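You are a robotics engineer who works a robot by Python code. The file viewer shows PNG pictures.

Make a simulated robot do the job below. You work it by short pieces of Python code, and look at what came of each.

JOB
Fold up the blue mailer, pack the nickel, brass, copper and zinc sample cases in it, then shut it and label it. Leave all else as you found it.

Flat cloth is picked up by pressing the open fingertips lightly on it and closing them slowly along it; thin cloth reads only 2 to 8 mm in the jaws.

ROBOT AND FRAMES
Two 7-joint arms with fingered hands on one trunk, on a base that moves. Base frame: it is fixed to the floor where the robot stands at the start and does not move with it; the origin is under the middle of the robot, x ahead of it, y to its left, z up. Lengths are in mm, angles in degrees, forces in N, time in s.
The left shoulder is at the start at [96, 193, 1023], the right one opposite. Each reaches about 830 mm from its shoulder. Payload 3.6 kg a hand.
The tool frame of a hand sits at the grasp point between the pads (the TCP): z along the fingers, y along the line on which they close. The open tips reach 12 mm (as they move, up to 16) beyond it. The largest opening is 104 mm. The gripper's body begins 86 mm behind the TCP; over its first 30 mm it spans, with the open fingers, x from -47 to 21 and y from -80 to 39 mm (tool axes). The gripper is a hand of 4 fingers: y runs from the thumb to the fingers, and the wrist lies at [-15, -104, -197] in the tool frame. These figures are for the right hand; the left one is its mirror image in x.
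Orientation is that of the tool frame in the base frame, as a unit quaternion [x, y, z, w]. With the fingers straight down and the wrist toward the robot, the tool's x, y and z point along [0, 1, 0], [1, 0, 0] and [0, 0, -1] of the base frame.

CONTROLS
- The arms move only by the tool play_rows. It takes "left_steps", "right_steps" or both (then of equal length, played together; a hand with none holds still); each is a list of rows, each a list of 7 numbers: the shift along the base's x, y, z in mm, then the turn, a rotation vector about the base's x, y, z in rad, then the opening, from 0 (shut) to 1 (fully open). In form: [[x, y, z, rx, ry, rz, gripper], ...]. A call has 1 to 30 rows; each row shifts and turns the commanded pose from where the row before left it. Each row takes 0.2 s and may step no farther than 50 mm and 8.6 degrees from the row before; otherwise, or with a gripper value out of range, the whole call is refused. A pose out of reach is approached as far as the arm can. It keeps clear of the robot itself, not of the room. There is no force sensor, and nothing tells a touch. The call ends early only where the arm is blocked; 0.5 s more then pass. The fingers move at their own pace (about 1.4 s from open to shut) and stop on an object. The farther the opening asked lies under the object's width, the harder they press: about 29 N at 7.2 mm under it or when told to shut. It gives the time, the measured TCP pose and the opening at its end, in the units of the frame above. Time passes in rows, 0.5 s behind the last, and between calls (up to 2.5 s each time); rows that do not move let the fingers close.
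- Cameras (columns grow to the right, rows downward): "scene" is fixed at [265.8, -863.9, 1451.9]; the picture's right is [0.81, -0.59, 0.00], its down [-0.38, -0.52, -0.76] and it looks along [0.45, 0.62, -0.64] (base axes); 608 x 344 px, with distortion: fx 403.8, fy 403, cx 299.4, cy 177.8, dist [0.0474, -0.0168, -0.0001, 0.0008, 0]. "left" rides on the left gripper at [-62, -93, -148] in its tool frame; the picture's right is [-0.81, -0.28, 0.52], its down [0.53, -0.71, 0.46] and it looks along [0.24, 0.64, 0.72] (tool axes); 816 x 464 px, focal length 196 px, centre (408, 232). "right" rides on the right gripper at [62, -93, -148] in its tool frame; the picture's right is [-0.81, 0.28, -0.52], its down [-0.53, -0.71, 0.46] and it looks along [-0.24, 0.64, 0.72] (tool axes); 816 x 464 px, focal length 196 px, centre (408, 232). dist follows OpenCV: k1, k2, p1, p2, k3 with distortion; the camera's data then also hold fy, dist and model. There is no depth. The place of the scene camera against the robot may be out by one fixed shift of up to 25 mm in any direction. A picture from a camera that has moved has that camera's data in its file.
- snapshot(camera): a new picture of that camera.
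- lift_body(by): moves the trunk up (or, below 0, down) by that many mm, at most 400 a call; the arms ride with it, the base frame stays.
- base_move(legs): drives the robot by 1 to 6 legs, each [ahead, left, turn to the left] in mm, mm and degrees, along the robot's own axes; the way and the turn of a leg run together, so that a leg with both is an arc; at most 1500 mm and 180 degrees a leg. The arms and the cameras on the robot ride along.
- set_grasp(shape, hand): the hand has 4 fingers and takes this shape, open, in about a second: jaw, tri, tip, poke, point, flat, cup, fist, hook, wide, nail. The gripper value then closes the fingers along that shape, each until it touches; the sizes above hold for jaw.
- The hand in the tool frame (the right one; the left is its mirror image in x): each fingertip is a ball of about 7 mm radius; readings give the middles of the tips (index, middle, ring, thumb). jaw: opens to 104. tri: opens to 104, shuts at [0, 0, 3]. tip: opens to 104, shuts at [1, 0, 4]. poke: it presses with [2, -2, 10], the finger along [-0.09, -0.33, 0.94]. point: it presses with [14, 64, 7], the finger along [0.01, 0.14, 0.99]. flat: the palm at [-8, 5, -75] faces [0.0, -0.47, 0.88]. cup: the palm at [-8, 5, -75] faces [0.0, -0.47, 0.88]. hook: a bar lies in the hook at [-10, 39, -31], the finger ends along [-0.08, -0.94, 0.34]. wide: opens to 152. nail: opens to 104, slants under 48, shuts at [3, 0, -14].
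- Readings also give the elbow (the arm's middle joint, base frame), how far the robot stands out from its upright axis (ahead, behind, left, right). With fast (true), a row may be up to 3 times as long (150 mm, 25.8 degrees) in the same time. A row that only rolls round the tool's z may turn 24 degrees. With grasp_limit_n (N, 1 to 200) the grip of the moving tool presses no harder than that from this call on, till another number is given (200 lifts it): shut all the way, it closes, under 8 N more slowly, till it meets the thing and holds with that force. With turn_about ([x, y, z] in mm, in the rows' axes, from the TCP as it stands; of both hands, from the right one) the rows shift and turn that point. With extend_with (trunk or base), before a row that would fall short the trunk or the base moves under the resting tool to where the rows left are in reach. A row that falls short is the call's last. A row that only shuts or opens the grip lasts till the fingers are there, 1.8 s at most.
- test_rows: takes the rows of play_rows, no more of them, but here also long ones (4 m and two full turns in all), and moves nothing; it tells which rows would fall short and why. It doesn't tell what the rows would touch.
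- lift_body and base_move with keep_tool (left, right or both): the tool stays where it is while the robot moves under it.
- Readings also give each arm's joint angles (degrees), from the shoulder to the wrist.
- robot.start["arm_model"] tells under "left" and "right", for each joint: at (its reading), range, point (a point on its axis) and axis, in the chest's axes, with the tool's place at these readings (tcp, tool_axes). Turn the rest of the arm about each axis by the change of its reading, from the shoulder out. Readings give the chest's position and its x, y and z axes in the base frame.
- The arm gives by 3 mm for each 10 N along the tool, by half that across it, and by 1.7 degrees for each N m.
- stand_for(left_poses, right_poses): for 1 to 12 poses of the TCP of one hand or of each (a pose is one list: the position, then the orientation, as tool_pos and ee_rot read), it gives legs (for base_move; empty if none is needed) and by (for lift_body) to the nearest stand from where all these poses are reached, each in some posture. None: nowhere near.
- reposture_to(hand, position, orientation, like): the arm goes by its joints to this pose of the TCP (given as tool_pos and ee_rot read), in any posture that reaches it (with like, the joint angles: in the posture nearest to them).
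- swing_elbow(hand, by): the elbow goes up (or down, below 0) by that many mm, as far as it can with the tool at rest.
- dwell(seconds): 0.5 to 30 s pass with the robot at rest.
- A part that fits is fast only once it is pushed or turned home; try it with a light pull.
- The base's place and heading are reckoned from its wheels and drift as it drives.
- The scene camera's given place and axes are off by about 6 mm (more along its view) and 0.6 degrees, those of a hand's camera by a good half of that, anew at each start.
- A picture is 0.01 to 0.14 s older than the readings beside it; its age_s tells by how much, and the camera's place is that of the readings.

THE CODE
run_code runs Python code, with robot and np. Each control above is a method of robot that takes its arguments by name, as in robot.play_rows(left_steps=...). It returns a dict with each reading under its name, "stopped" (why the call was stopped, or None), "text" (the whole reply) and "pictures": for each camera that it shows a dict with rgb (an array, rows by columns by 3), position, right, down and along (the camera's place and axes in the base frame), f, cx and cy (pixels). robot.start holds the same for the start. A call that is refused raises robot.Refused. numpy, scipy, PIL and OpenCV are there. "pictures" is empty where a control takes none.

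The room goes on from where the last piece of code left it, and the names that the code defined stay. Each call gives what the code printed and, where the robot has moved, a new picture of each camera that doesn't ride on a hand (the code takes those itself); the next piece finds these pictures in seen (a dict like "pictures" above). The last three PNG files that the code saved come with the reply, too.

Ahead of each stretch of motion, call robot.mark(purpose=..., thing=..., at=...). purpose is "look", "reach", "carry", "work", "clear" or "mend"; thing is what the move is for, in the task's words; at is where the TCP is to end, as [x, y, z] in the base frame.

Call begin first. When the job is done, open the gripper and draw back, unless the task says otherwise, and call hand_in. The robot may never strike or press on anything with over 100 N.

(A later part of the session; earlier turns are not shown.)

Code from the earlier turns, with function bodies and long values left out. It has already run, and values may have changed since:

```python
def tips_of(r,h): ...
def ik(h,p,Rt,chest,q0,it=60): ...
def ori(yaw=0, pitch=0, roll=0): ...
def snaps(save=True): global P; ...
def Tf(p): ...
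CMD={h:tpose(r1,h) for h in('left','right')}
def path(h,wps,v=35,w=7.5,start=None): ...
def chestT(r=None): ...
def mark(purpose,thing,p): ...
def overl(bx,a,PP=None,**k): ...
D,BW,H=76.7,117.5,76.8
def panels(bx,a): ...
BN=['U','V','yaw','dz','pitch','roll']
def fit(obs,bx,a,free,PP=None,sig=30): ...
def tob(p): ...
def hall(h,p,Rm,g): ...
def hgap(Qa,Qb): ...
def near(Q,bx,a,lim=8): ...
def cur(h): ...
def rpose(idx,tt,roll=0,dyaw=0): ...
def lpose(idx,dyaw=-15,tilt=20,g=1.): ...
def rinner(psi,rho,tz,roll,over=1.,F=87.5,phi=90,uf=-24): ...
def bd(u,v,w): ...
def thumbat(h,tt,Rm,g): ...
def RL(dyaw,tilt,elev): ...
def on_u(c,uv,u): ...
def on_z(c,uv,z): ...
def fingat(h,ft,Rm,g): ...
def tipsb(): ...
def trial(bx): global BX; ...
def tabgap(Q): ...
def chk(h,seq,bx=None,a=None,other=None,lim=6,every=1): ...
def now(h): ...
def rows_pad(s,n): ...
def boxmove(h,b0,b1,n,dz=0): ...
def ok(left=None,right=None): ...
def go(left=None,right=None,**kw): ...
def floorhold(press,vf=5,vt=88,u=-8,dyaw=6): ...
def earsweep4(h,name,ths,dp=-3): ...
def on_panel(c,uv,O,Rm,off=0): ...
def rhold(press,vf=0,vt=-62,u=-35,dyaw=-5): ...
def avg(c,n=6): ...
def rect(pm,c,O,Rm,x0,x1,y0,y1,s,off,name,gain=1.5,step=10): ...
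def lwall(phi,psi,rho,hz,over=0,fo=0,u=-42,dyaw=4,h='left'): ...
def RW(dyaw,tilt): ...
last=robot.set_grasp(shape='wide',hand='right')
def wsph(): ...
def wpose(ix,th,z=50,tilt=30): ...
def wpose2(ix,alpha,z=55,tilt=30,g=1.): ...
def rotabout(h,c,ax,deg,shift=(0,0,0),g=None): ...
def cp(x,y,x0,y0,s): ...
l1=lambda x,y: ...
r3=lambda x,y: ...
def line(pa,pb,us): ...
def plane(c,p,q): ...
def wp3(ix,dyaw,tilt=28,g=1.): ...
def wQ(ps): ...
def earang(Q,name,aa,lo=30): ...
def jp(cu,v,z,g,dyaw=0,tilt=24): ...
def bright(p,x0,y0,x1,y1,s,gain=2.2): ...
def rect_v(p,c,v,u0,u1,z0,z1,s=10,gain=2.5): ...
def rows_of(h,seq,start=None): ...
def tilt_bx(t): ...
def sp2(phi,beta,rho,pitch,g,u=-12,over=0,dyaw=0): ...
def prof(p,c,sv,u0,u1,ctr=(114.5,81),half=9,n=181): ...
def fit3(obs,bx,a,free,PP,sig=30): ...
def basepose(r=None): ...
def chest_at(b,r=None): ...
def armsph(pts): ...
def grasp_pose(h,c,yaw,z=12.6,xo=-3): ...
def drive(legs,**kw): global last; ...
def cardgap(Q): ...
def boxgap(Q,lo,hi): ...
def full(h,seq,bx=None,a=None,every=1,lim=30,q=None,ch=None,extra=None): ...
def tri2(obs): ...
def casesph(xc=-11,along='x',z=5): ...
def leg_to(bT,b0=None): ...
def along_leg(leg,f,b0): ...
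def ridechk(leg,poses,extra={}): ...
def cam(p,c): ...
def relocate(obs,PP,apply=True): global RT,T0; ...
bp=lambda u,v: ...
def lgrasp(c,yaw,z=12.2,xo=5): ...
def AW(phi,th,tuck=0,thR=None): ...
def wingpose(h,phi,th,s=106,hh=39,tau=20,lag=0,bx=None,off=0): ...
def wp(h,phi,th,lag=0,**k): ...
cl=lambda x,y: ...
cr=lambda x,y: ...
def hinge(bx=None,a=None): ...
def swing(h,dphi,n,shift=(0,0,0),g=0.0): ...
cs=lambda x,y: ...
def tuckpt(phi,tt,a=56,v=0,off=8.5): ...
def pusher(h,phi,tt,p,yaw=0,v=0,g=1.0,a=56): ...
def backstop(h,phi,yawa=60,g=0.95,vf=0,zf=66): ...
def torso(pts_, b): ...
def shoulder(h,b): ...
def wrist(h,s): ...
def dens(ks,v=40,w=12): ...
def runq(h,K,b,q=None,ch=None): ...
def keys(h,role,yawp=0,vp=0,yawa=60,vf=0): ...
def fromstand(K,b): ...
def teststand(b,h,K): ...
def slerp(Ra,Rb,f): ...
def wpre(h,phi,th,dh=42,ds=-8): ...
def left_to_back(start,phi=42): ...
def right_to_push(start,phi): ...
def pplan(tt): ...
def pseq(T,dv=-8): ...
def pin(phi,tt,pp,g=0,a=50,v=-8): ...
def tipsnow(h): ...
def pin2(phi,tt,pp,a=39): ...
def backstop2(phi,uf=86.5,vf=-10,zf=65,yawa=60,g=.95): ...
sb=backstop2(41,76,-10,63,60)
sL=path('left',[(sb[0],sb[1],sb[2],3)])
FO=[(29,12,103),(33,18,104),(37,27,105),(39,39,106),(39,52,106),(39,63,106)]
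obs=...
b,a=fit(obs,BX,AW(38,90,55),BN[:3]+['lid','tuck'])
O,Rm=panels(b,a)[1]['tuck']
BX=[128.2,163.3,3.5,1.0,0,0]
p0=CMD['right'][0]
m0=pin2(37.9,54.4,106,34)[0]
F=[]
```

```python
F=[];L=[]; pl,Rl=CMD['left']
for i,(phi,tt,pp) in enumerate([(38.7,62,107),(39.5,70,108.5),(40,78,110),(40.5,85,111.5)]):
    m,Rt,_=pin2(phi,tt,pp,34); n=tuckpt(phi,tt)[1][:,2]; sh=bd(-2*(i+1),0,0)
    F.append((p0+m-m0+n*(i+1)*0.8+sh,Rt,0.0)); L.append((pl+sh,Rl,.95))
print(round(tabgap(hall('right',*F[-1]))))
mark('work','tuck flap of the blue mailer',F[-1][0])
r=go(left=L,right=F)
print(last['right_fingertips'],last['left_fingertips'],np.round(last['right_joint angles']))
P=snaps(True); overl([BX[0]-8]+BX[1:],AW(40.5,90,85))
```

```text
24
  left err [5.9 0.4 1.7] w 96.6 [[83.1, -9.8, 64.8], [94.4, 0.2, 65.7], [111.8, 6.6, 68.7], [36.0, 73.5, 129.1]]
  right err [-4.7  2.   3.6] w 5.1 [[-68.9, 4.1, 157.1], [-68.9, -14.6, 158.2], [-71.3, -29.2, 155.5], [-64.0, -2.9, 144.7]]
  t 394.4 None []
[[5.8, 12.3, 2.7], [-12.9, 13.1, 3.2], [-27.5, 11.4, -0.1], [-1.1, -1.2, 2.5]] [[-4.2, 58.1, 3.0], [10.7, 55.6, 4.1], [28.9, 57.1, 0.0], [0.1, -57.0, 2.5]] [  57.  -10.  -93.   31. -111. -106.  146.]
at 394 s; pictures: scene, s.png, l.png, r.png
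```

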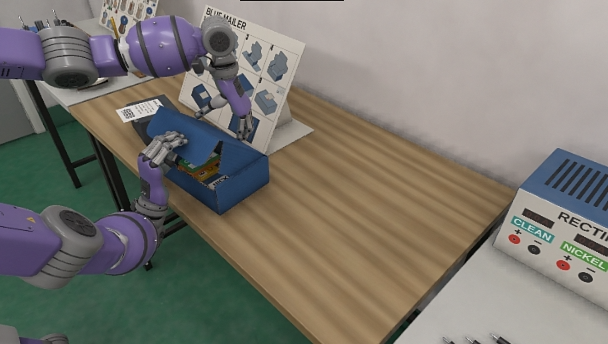

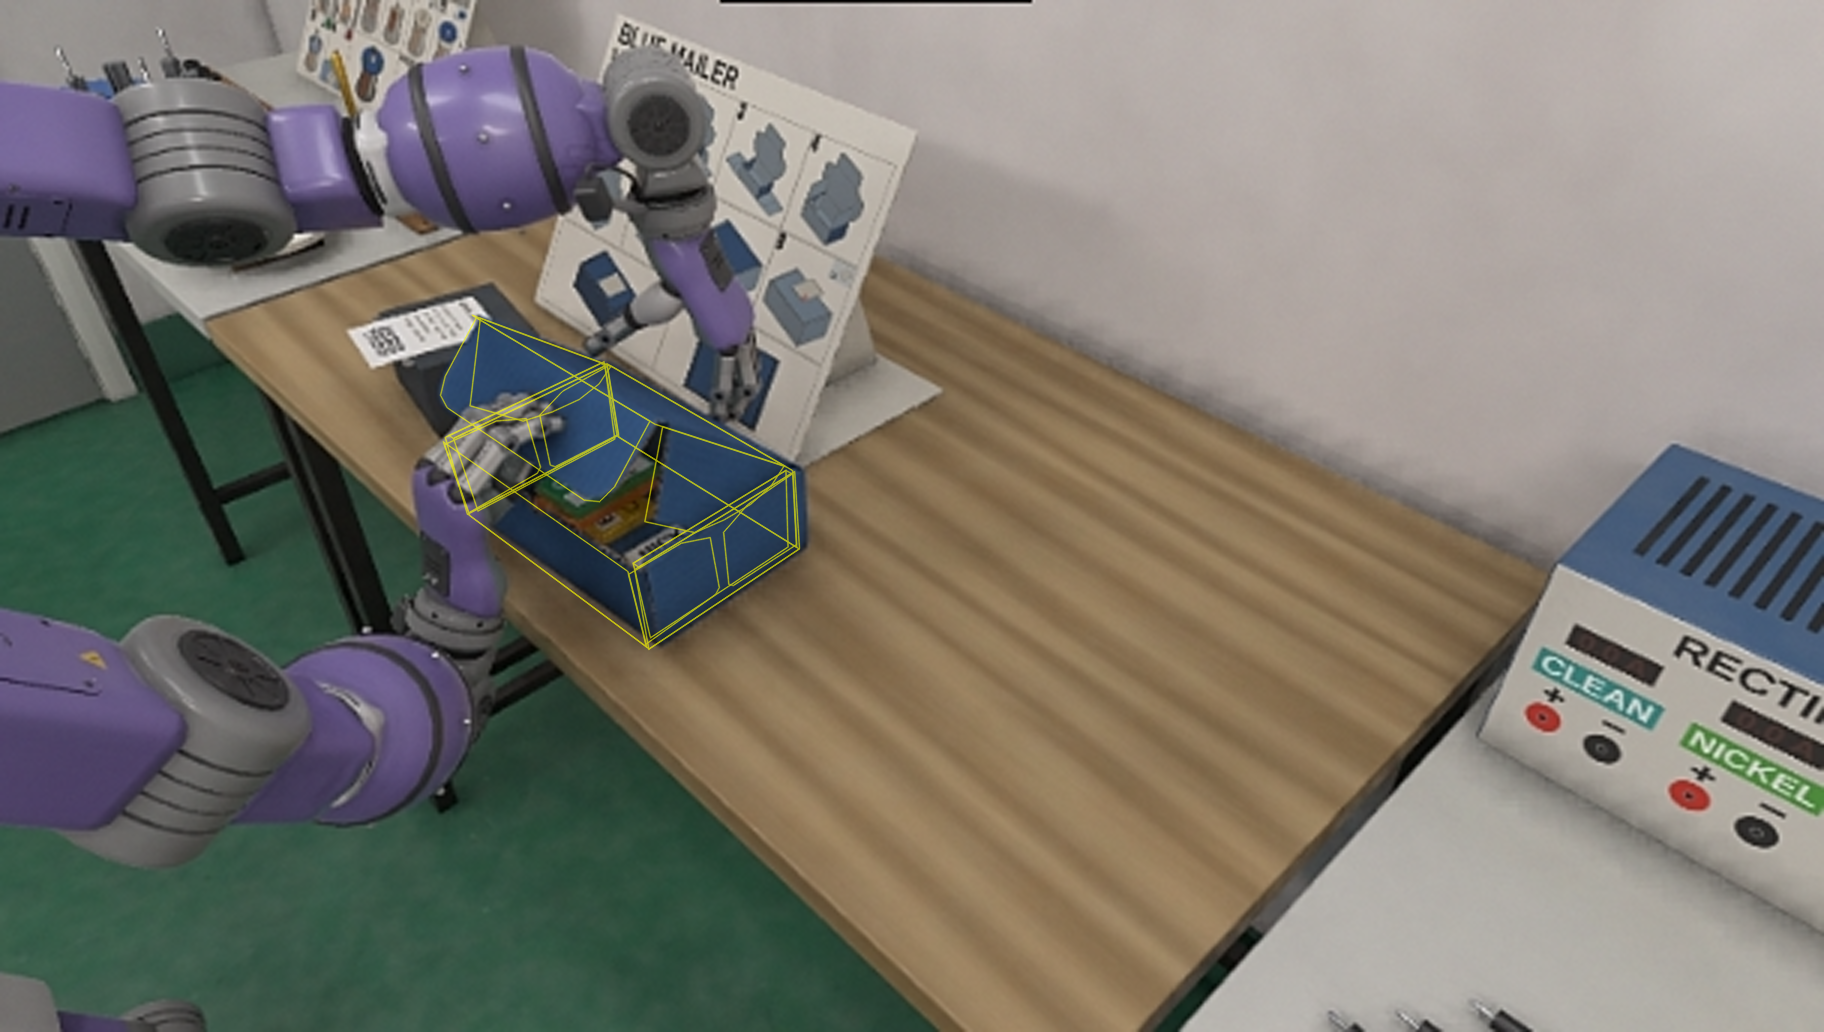

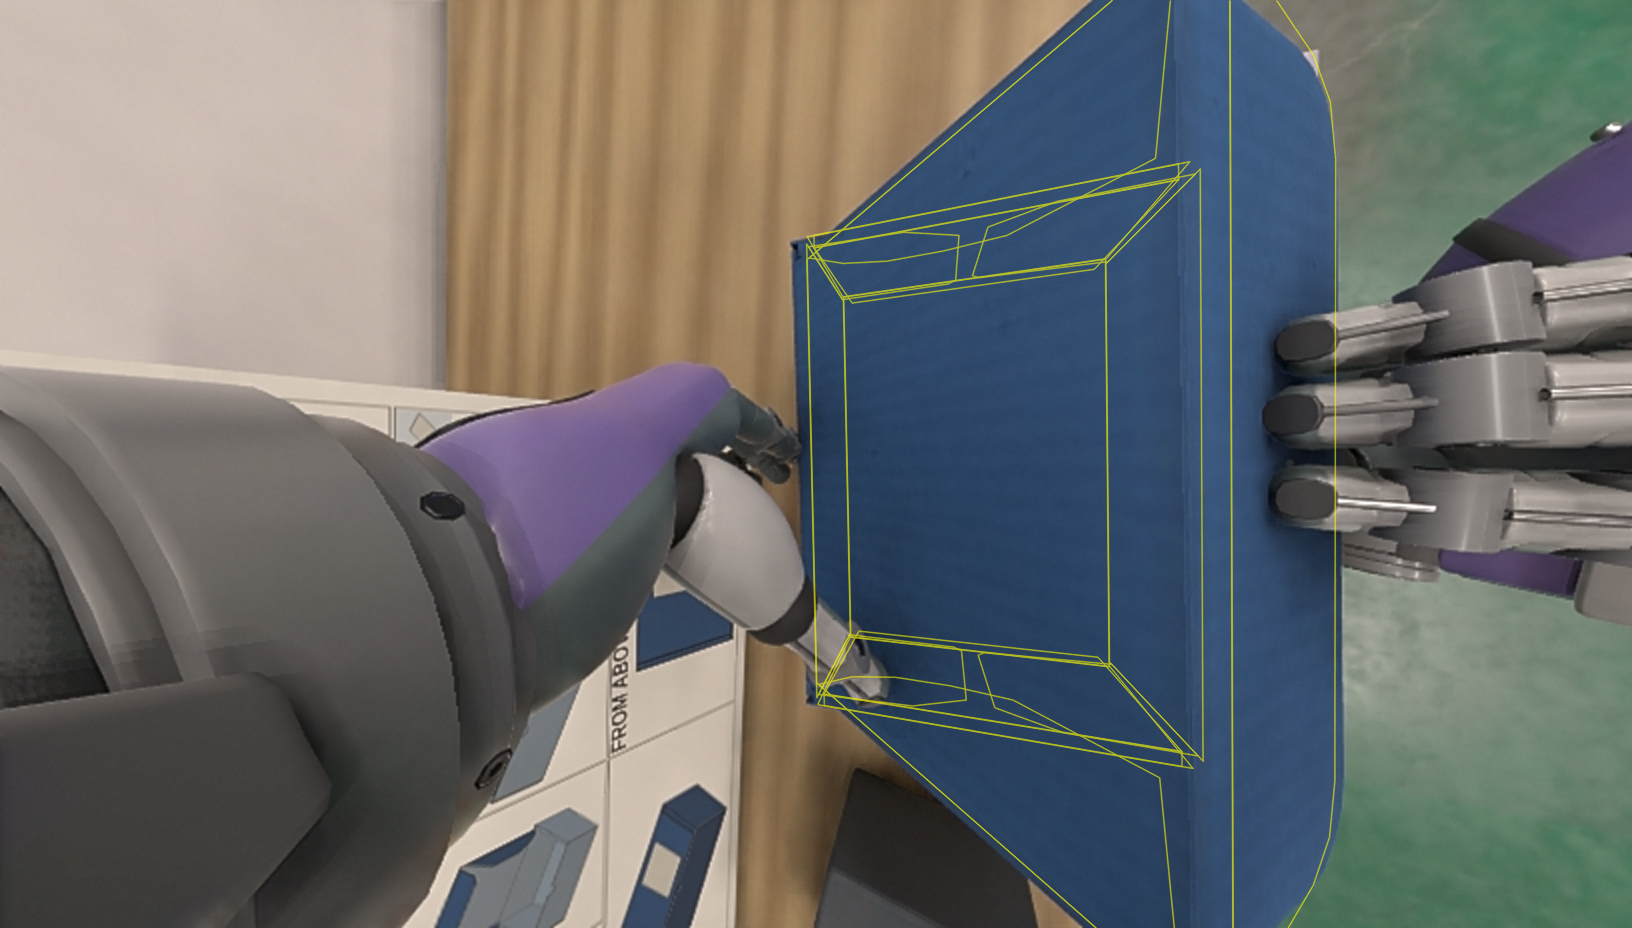

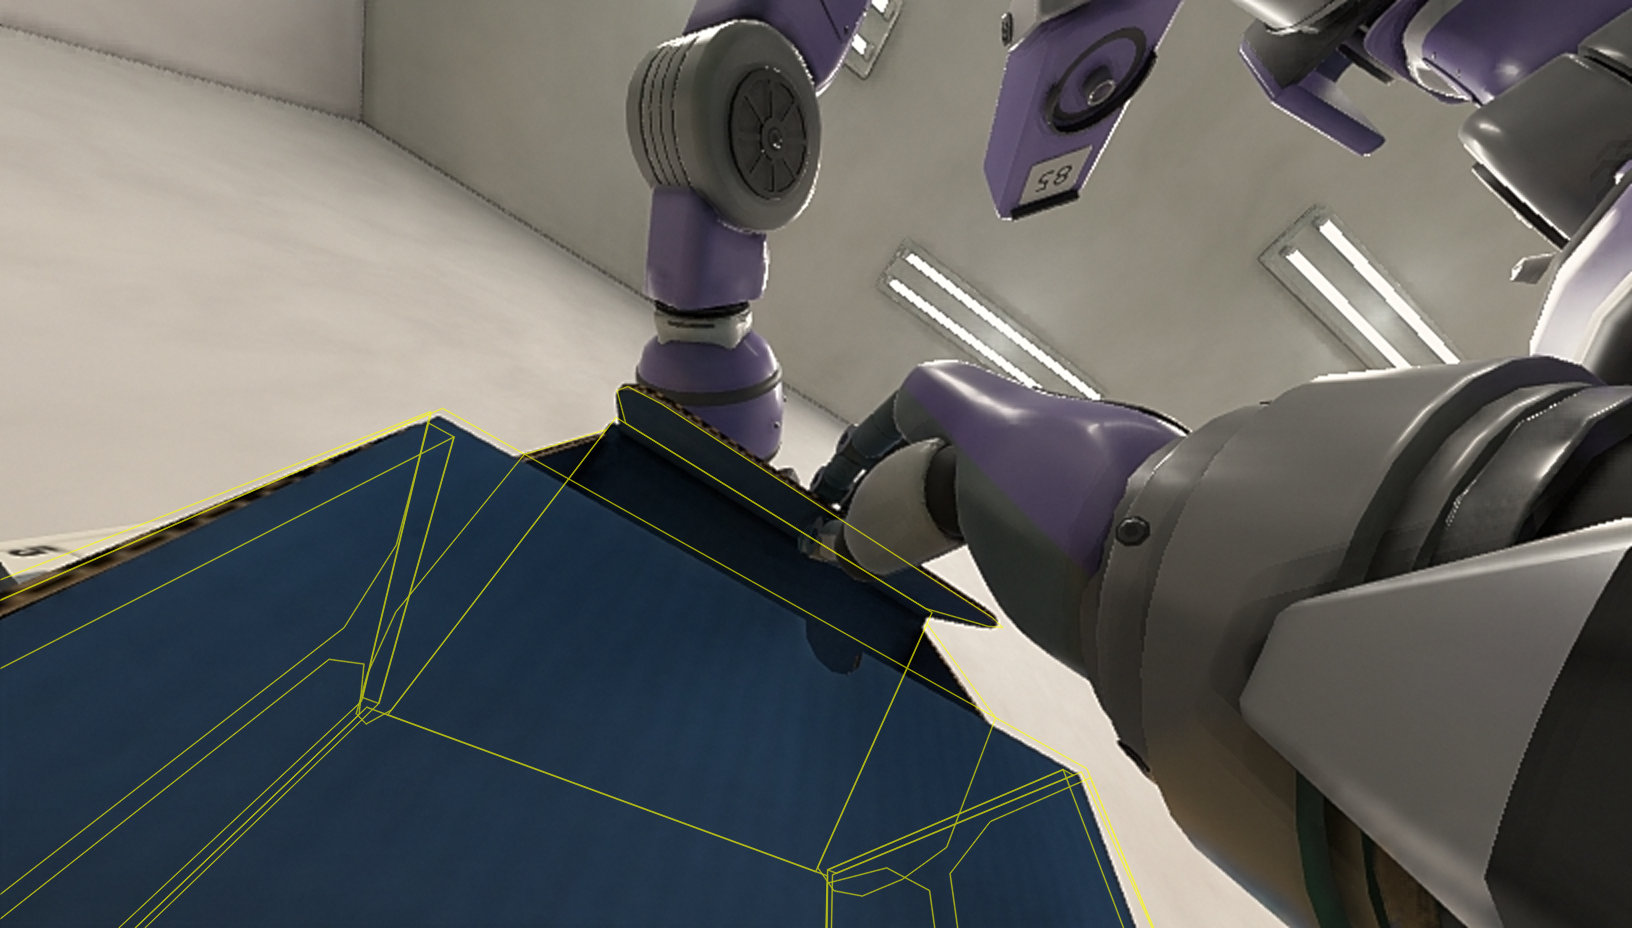

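```python
BX=[127.0,163.3,3.5,1.0,0,0]
sb=backstop2(35,88,-10,65,60); print(sb[3:])
sL=path('left',[(sb[0],sb[1],sb[2],4)])
F=[]
for phi,tt,pp,g in[(39,74,108,0),(38,62,104,0),(37.5,52,100,.1),(37,43,96,.3)]:
    m,Rt,_=pin2(phi,tt,pp,33); F.append((m,Rt,g))
F.append((F[-1][0],F[-1][1],.35))
print(tob(CMD['right'][0]).round(),[tob(s[0]).round().tolist() for s in F])
mark('reach','tuck flap of the blue mailer',pusher('right',37,42,86,0,-8,.85,61)[0])
r=go(left=sL,right=F)
print(last['right_fingertips'],last['left_fingertips'])
P=snaps(True); overl(BX,AW(37,90,42))
```

```text
(-25.529490543851303, array([50., 82., -9.]))
[-61.  -4. 141.] [[-66.0, -4.0, 149.0], [-71.0, -4.0, 153.0], [-74.0, -4.0, 157.0], [-76.0, -4.0, 161.0], [-76.0, -4.0, 161.0]]
  left err [-1.1 -1.  -1.3] w 97.5 [[86.9, -9.5, 64.0], [100.9, -1.6, 63.3], [118.2, 4.7, 66.4], [41.3, 80.2, 113.8]]
  right err [0.5 1.2 2.1] w 37.4 [[-74.2, 3.4, 187.9], [-74.5, -14.1, 187.9], [-78.8, -29.7, 188.8], [-70.6, -2.6, 137.2]]
  t 397.7 None []
[[6.2, 24.6, 4.3], [-11.3, 24.6, 4.0], [-26.9, 26.0, -0.1], [0.1, -26.2, 2.5]] [[-5.3, 55.2, 3.5], [10.7, 55.6, 4.1], [28.9, 57.1, 0.0], [0.1, -57.0, 2.5]]
at 398 s; pictures: scene, s.png, l.png, r.png
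```

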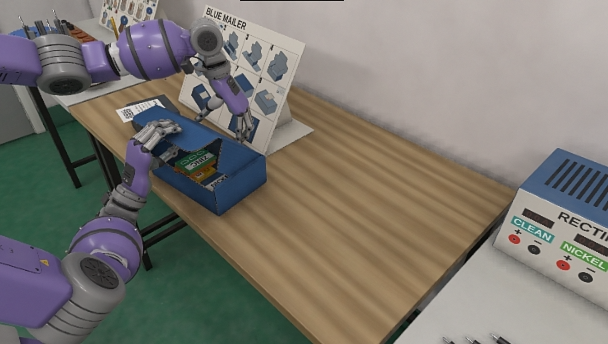

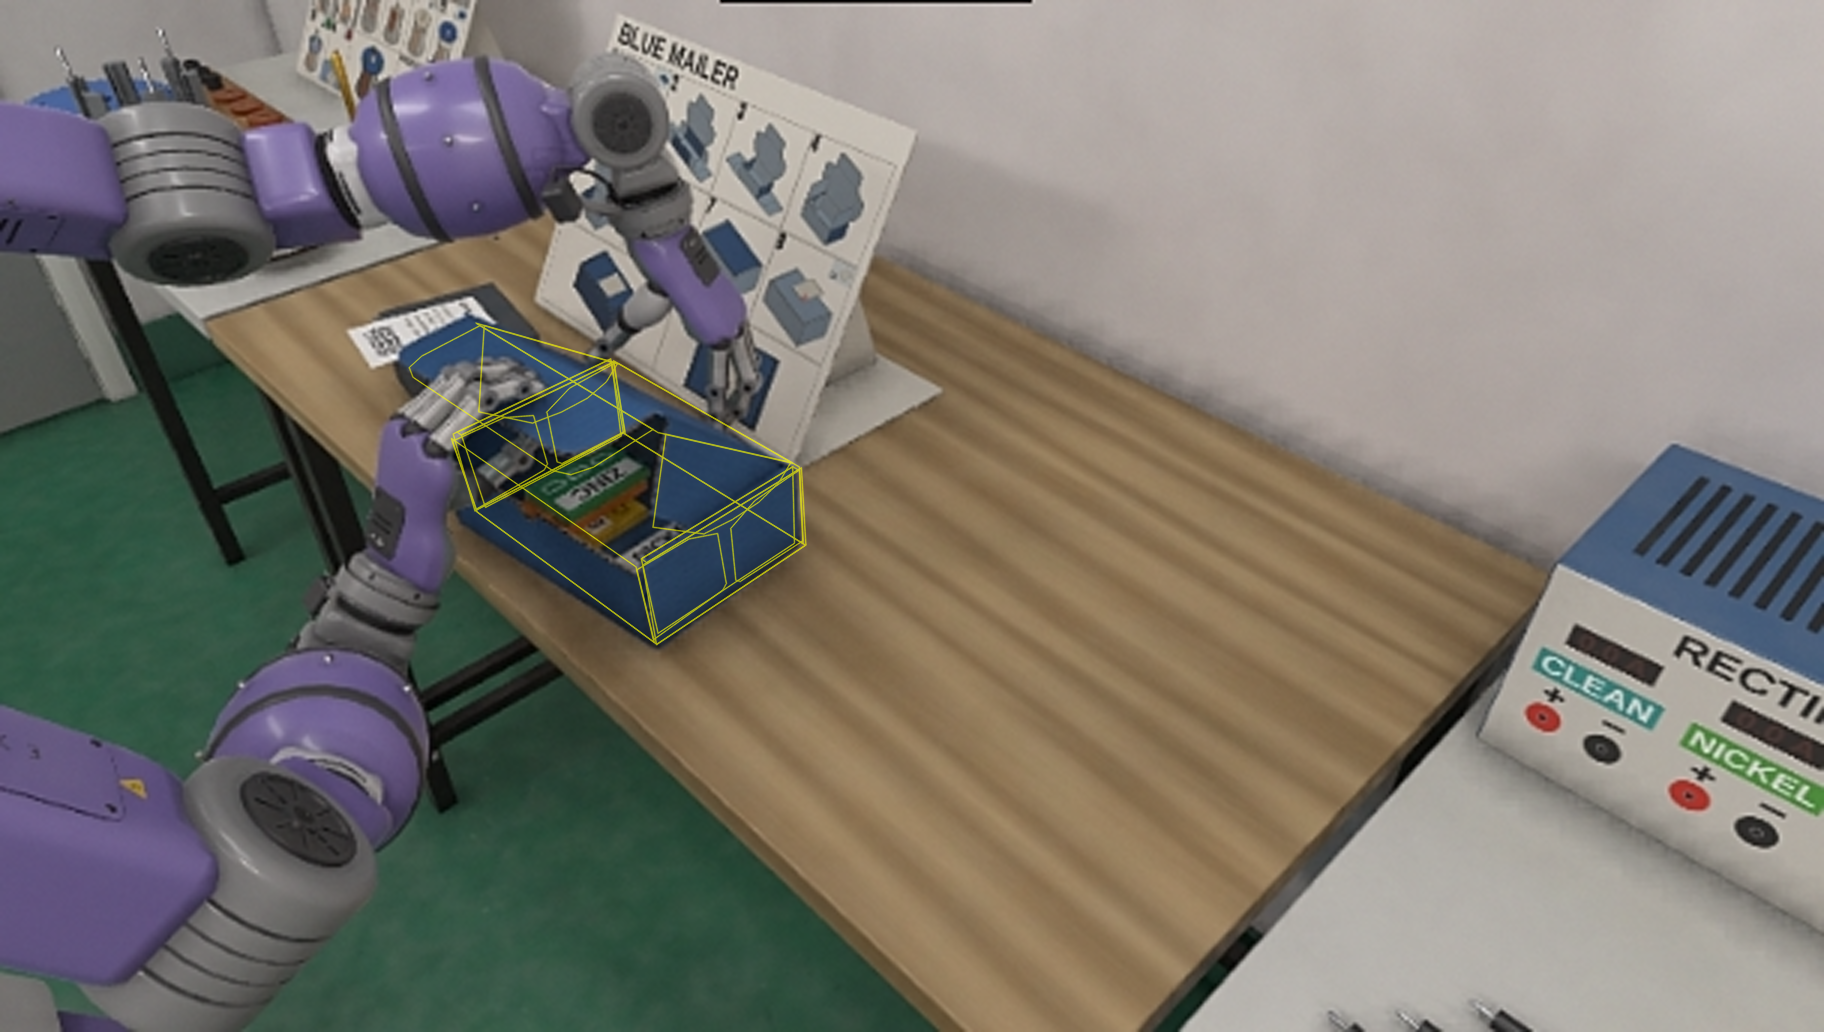

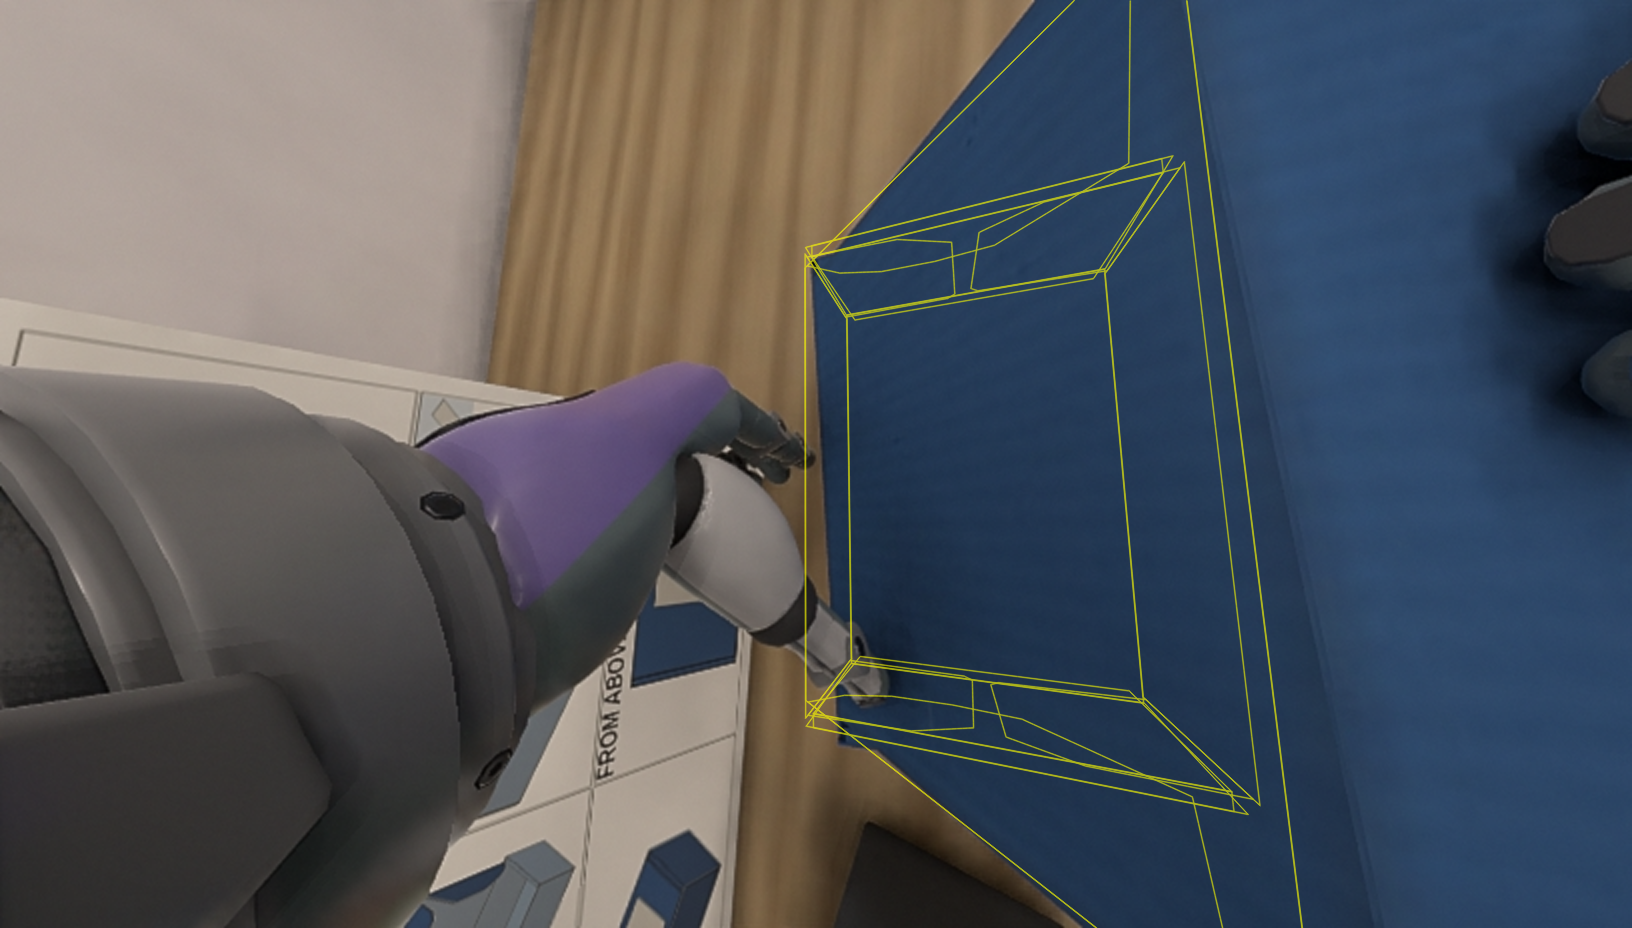

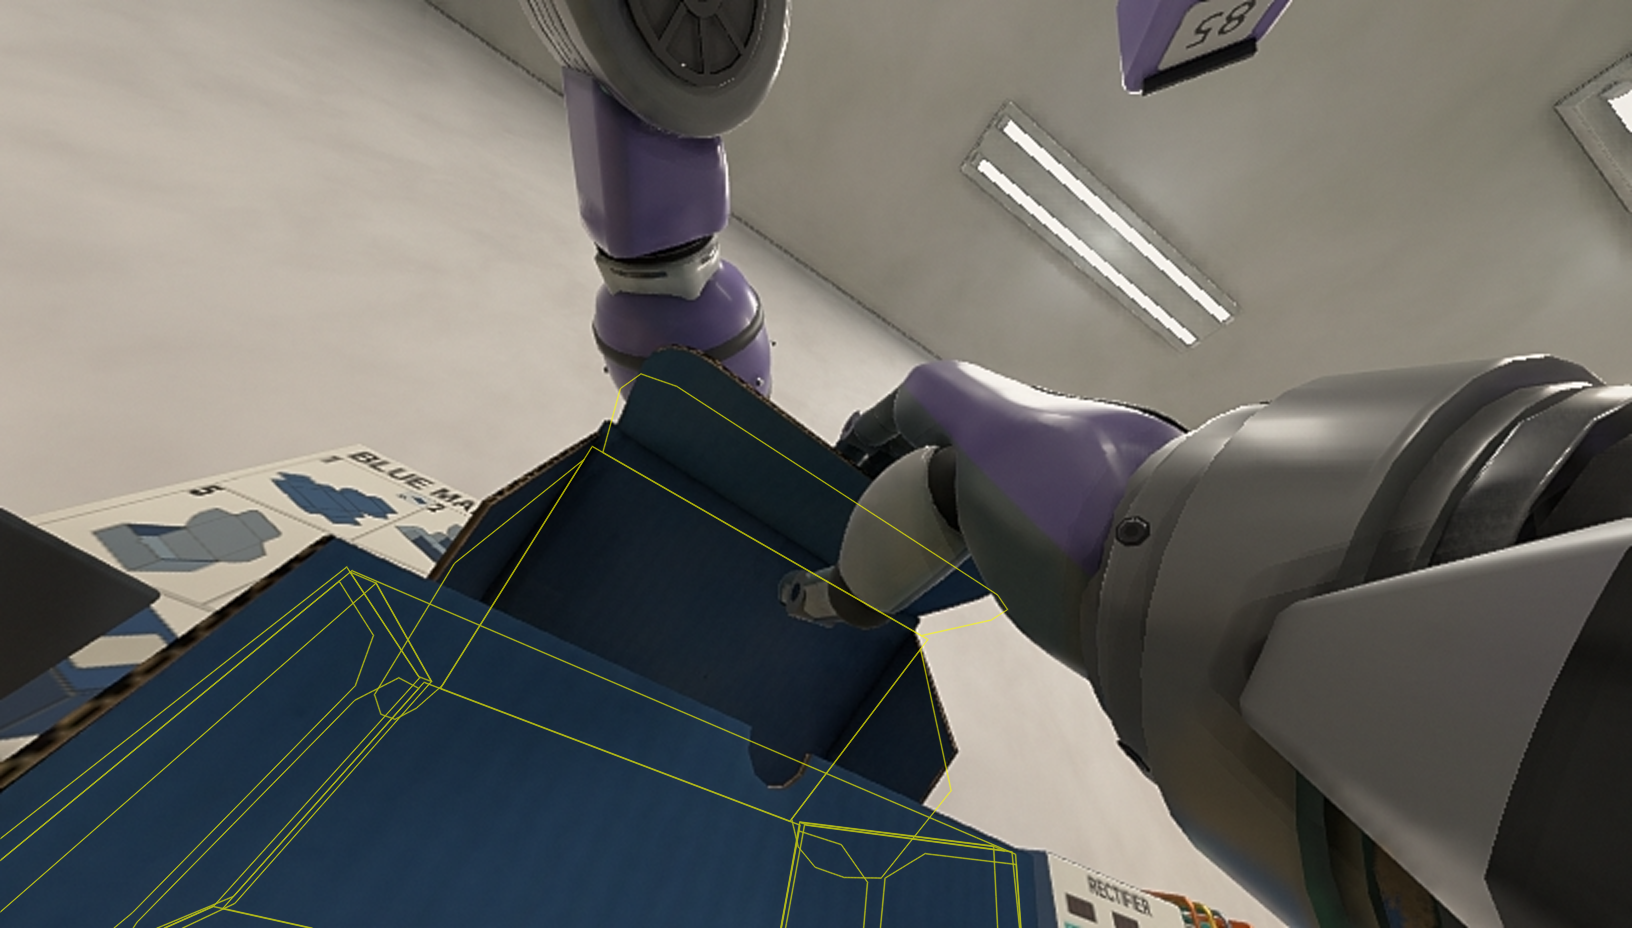

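```python
P=snaps(True)
obs=[('left','oR',(77,-79),(808,255)),('left','oL',(77,79),(839,745)),
('scene','base',(-78,-119),(657,646)),('scene','F',(-H,-116),(637,570)),('scene','base',(-78,119),(458,515)),('scene','tuck',3,(398,355)),('scene','lid',3,(661,417)),
('right','lid',2,(607,422)),('right','lid',3,(919,618)),('right','F',(-H,-116),(1047,852)),('right','F',(-H,116),(333,537)),('right','wR',5,(958,750)),('right','tuck',3,(660,347))]
b,a=fit(obs,BX,AW(42,90,42),BN[:3]+['lid','tuck']); print('phi',180-a['B']-a['lid'])
for h,n in(('right','tuck'),('left','lid')):
    O,Rm=panels(b,a)[1][n]; print(((Tf(tips_of(last,h))-O)@Rm).round(1))
overl(b,a)
```

```text
fit [115.8, 165.4, 6.0, 1.0, 0.0, 0.0] {'F': 87, 'B': 89.3, 'lid': 47.4, 'oL': 90, 'wL': 90, 'eBL': 90, 'eFL': 90, 'sL': 90, 'iL': 90, 'eFR': 90, 'eBR': 90, 'oR': 90, 'sR': 90, 'iR': 90, 'wR': 90, 'tuck': 48.0} res [3.6, 1.8, 2.6, 2.2, 1.7, 0.4, 1.5, 0.2, 1.6, 7.5, 2.7, 1.4, 3.3]
phi 43.289686981831764
[[ 32.    3.4  -9.5]
 [ 33.  -14.   -9.5]
 [ 37.8 -29.4 -10.8]
 [ 32.7  -2.8  41.4]]
[[-24.9 -16.5  -2.4]
 [-35.7  -9.2 -11.7]
 [-46.4  -3.6 -26. ]
 [ 39.6  75.2 -10.1]]
at 398 s; pictures: s.png, l.png, r.png
```

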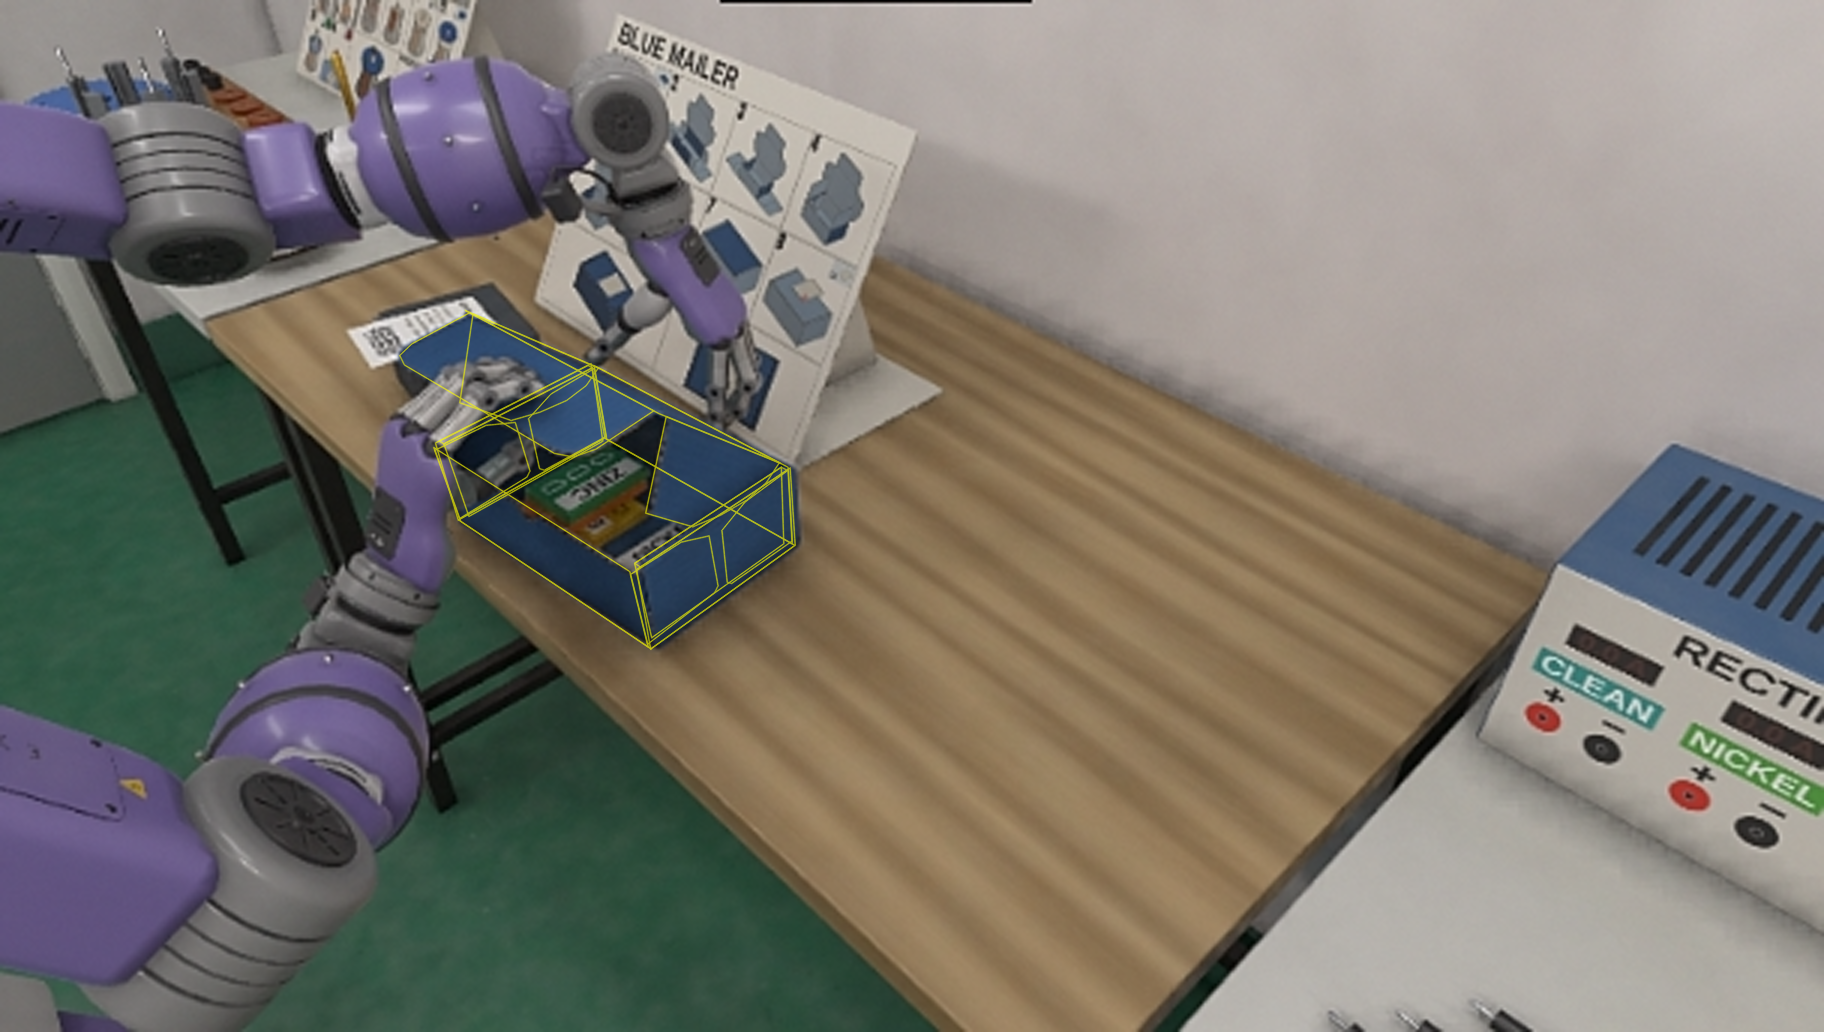

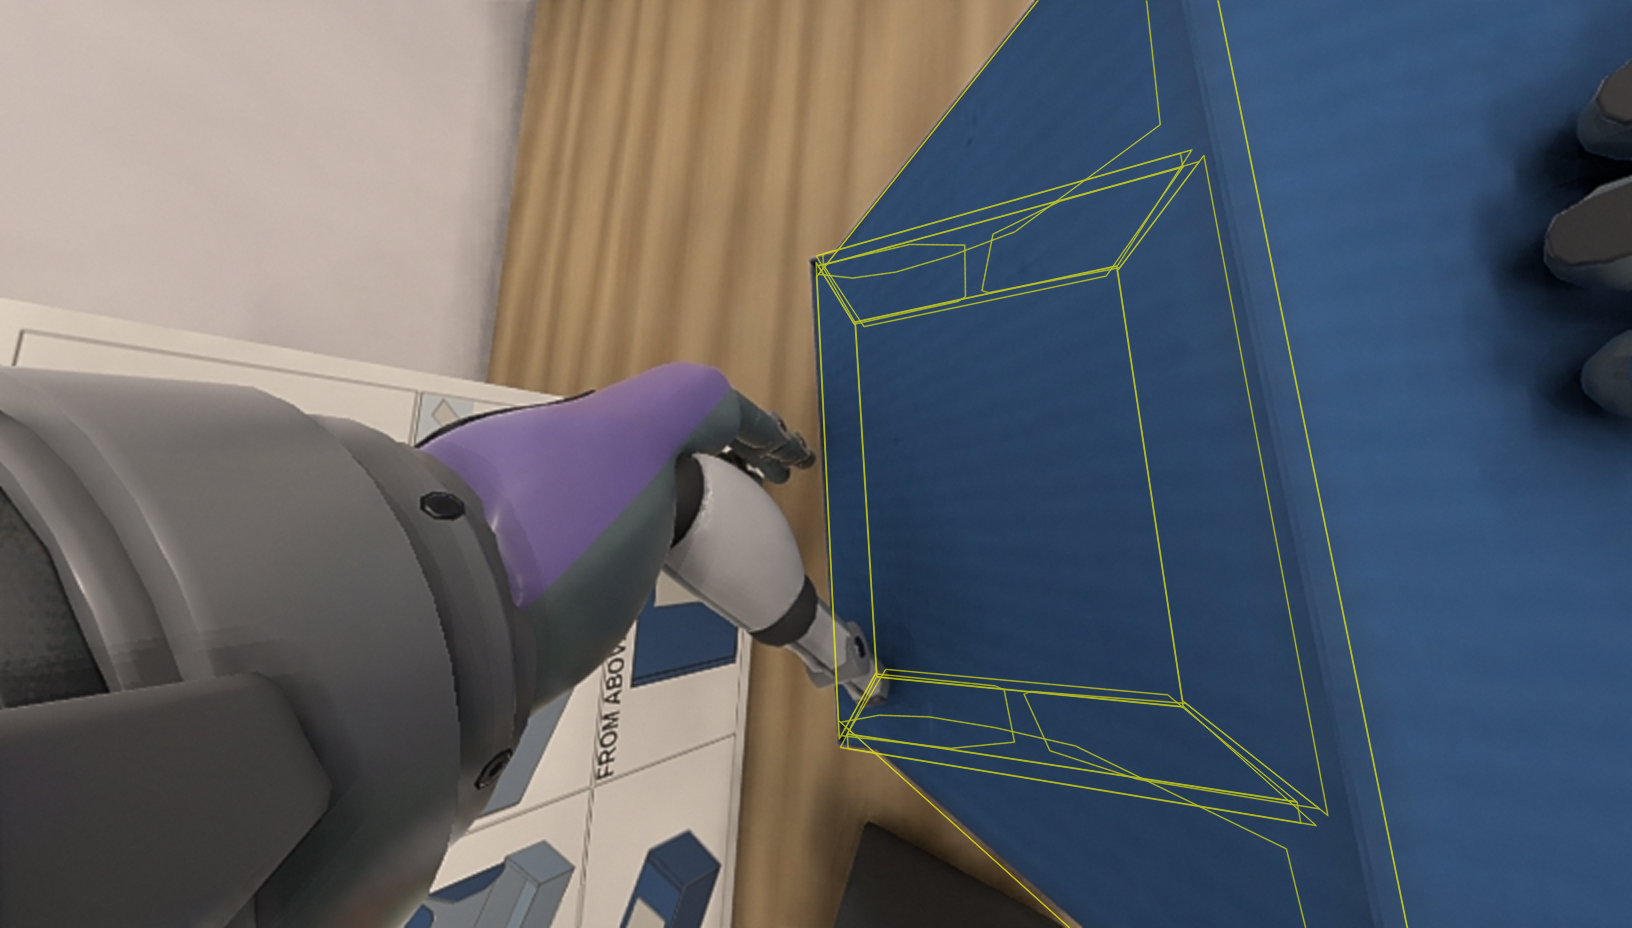

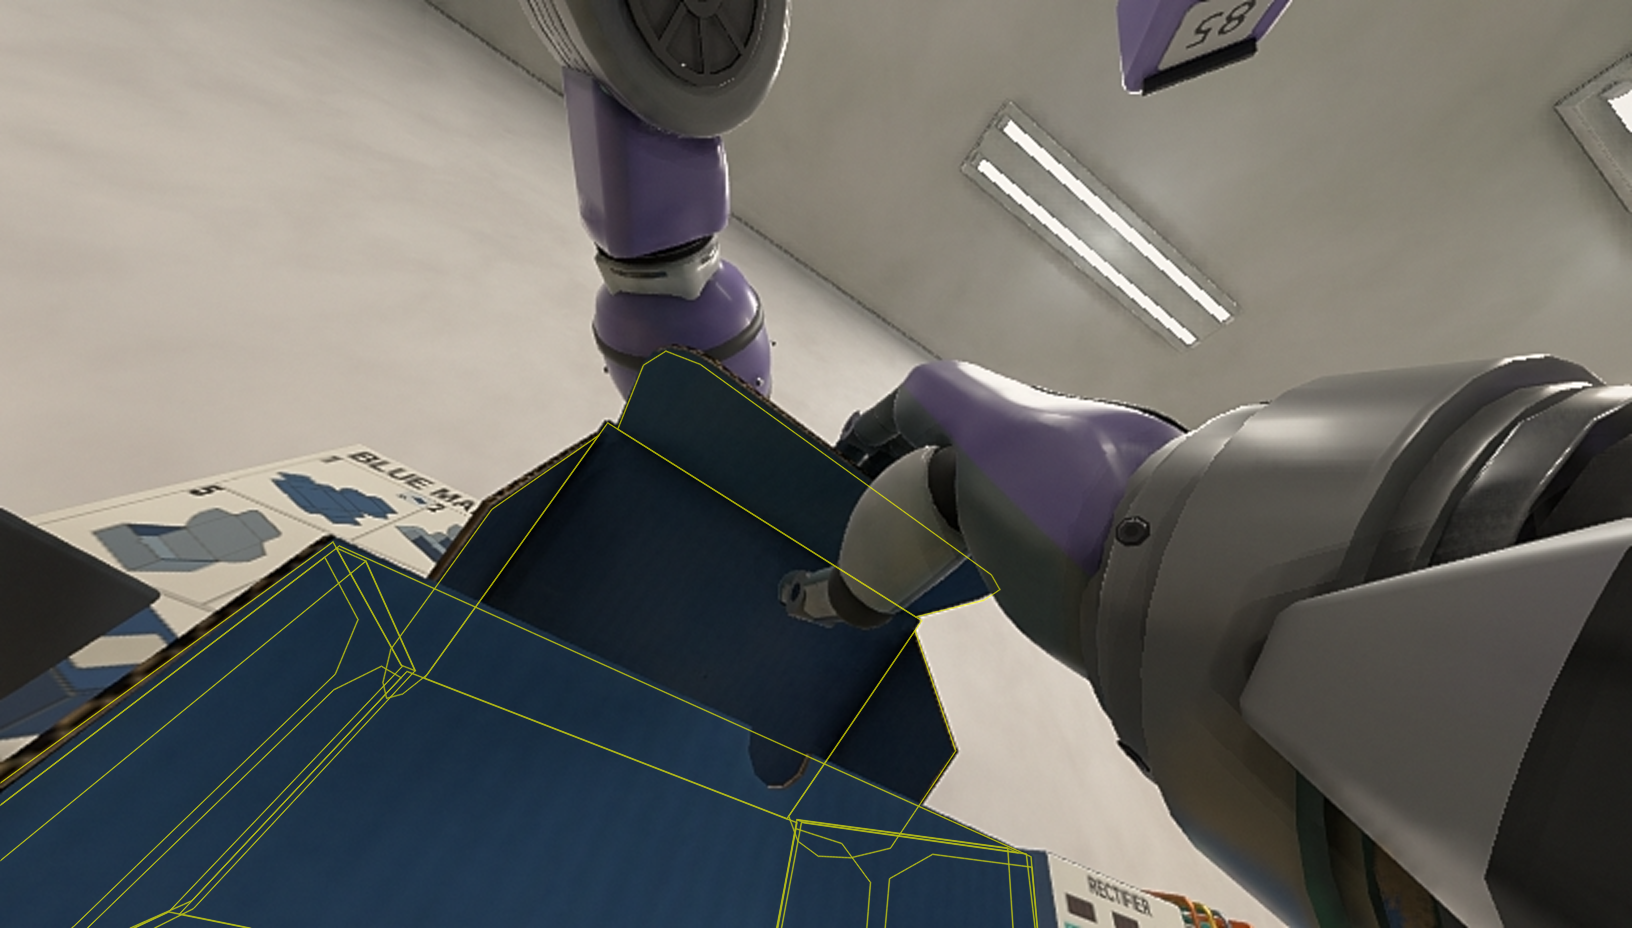

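```python
BX=[116.8,165.2,6.2,1.0,0,0]
def tipose(phi,tt,pp,g,a,off=8.5,v=-8):
    c,Rm=tuckpt(phi,tt,a,v,off); Rt=ori(BX[2],pp); return c-Rt@[-2.5,7.5+51.5*g,3.8],Rt,g
for ya in(55,50,46):
    s=backstop2(35,88.5,-12,65,ya); q,e,er,mg,pts=ik('left',s[0],s[1],chestT(),np.array(last['left_joint angles']),it=16)
    print(ya,tob(s[0]).round(),round(s[3]),s[4],q.round(),round(e),robot.test_rows(left_steps=rows_of('left',[s[:3]]))['text'][:60].split('\n')[0])
print(tob(CMD['right'][0]).round(),tob(tipose(43.3,48,96,.35,33,9.5)[0]).round())
PU=[(36,44,88,.5,60,14),(36,50,84,.7,61,8.5),(36,60,80,.85,60,8.5),(35.5,70,77,.85,59,8.5),(35,80,74,.85,58,8.5),(34.5,90,71,.8,56.5,8.5),(34,98,68,.75,55.5,8.5),(33,105,66,.7,55,8.5),(26,103,66,.6,55,8.5)]
for u in PU:
    s=tipose(*u); Q=hall('right',*s); print(u,tob(s[0]).round(),'thumb',tob(s[0]+s[1]@[0,-8-52*s[2],2]).round(),near(Q,BX,AW(u[0],90,u[1]),20),round(tabgap(Q)))
```

```text
55 [66. 31. 95.] -28 [57. 73. -9.] [  84.   19.  -48.   56. -128.   89.  166.] 0 every row is in reach
50 [63. 28. 96.] -30 [64. 67. -9.] [  85.   18.  -48.   54. -129.   91.  170.] 0 every row is in reach
46 [61. 25. 98.] -32 [69. 61. -9.] [  85.   16.  -46.   52. -132.   93.  172.] 1 every row is in reach
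[-67.  -3. 161.] [-65.  -6. 162.]
(36, 44, 88, 0.5, 60, 14) [-109.   -6.  139.] thumb [-108.   -6.  105.] {'tuck': 5.5} 94
(36, 50, 84, 0.7, 61, 8.5) [-112.   -6.  117.] thumb [-115.   -6.   73.] {'tuck': -0.1} 65
(36, 60, 80, 0.85, 60, 8.5) [-113.   -6.  100.] thumb [-121.   -5.   48.] {'tuck': -0.1} 41
(35.5, 70, 77, 0.85, 59, 8.5) [-112.   -6.   90.] thumb [-122.   -6.   39.] {'tuck': -0.1} 31
(35, 80, 74, 0.85, 58, 8.5) [-109.   -6.   81.] thumb [-121.   -6.   30.] {'tuck': -0.2} 23
(34.5, 90, 71, 0.8, 56.5, 8.5) [-103.   -5.   77.] thumb [-117.   -6.   29.] {'tuck': -0.2} 21
(34, 98, 68, 0.75, 55.5, 8.5) [-98.  -6.  75.] thumb [-114.   -5.   31.] {'tuck': -0.2} 22
(33, 105, 66, 0.7, 55, 8.5) [-93.  -5.  72.] thumb [-109.   -5.   31.] {'tuck': -0.2} 23
(26, 103, 66, 0.6, 55, 8.5) [-96.  -6.  59.] thumb [-110.   -6.   23.] {'F': 5.6, 'tuck': -0.2} 14
at 398 s; pictures: scene
```

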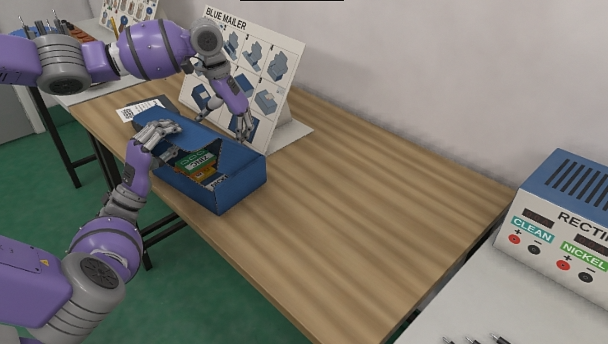

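```python
sb=backstop2(34.5,88.5,-12,65,52)
print(robot.test_rows(left_steps=rows_of('left',[sb[:3],backstop2(22,80,-12,65,52)[:3],backstop2(0,86,-12,62,52)[:3]]))['text'][:150])
sL=path('left',[(sb[0]+bd(3,2,6),slerp(CMD['left'][1],sb[1],.9),.95,3),(sb[0],sb[1],.95,2)])
d=CMD['right'][0]-tipose(43.3,48,96,.35,33,9.5)[0]
sR=[tipose(f,47,96,.35,33,9.5) for f in(40.5,38,36,36,36)]; sR=[(s[0]+d*.6,s[1],s[2]) for s in sR]
sR+= [tipose(36,44,95,.45,40,17),tipose(36,44,94,.55,53,18),tipose(36,44,93,.62,60,15)]
print([tob(s[0]).round().tolist() for s in sR])
mark('reach','tuck flap of the blue mailer',sR[-1][0])
r=go(left=sL,right=sR)
print(last['right_fingertips'],last['left_fingertips'],np.round(last['left_joint angles']))
P=snaps(True); overl(BX,AW(37,90,42))
```

```text
every row is in reach
left fingertips at the last pose, as now bent (base frame): [[621.0, -96.0, 861.0], [632.0, -83.0, 861.0], [644.0, -70.0, 865.0]
[[-71.0, -4.0, 155.0], [-75.0, -4.0, 148.0], [-79.0, -4.0, 143.0], [-79.0, -4.0, 143.0], [-79.0, -4.0, 143.0], [-86.0, -5.0, 147.0], [-99.0, -6.0, 141.0], [-106.0, -5.0, 134.0]]
  left err [ 0.2 -1.8  1.1] w 97.8 [[86.9, -12.2, 67.6], [101.1, -2.7, 65.9], [117.5, 5.8, 68.7], [32.6, 68.1, 123.7]]
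  right err [0.7 1.1 0.6] w 61.9 [[-103.5, 2.7, 173.6], [-103.1, -15.0, 172.6], [-106.6, -31.6, 172.9], [-99.9, -4.6, 94.2]]
  t 399.8 None []
[[7.0, 39.4, 3.7], [-10.7, 38.3, 4.1], [-27.3, 38.8, 0.6], [-0.1, -40.1, 2.8]] [[-6.3, 53.7, 3.2], [10.7, 55.6, 4.1], [28.9, 57.1, 0.0], [0.1, -58.1, 1.5]] [  81.   15.  -38.   55. -138.   94.  165.]
at 400 s; pictures: scene, s.png, l.png, r.png
```

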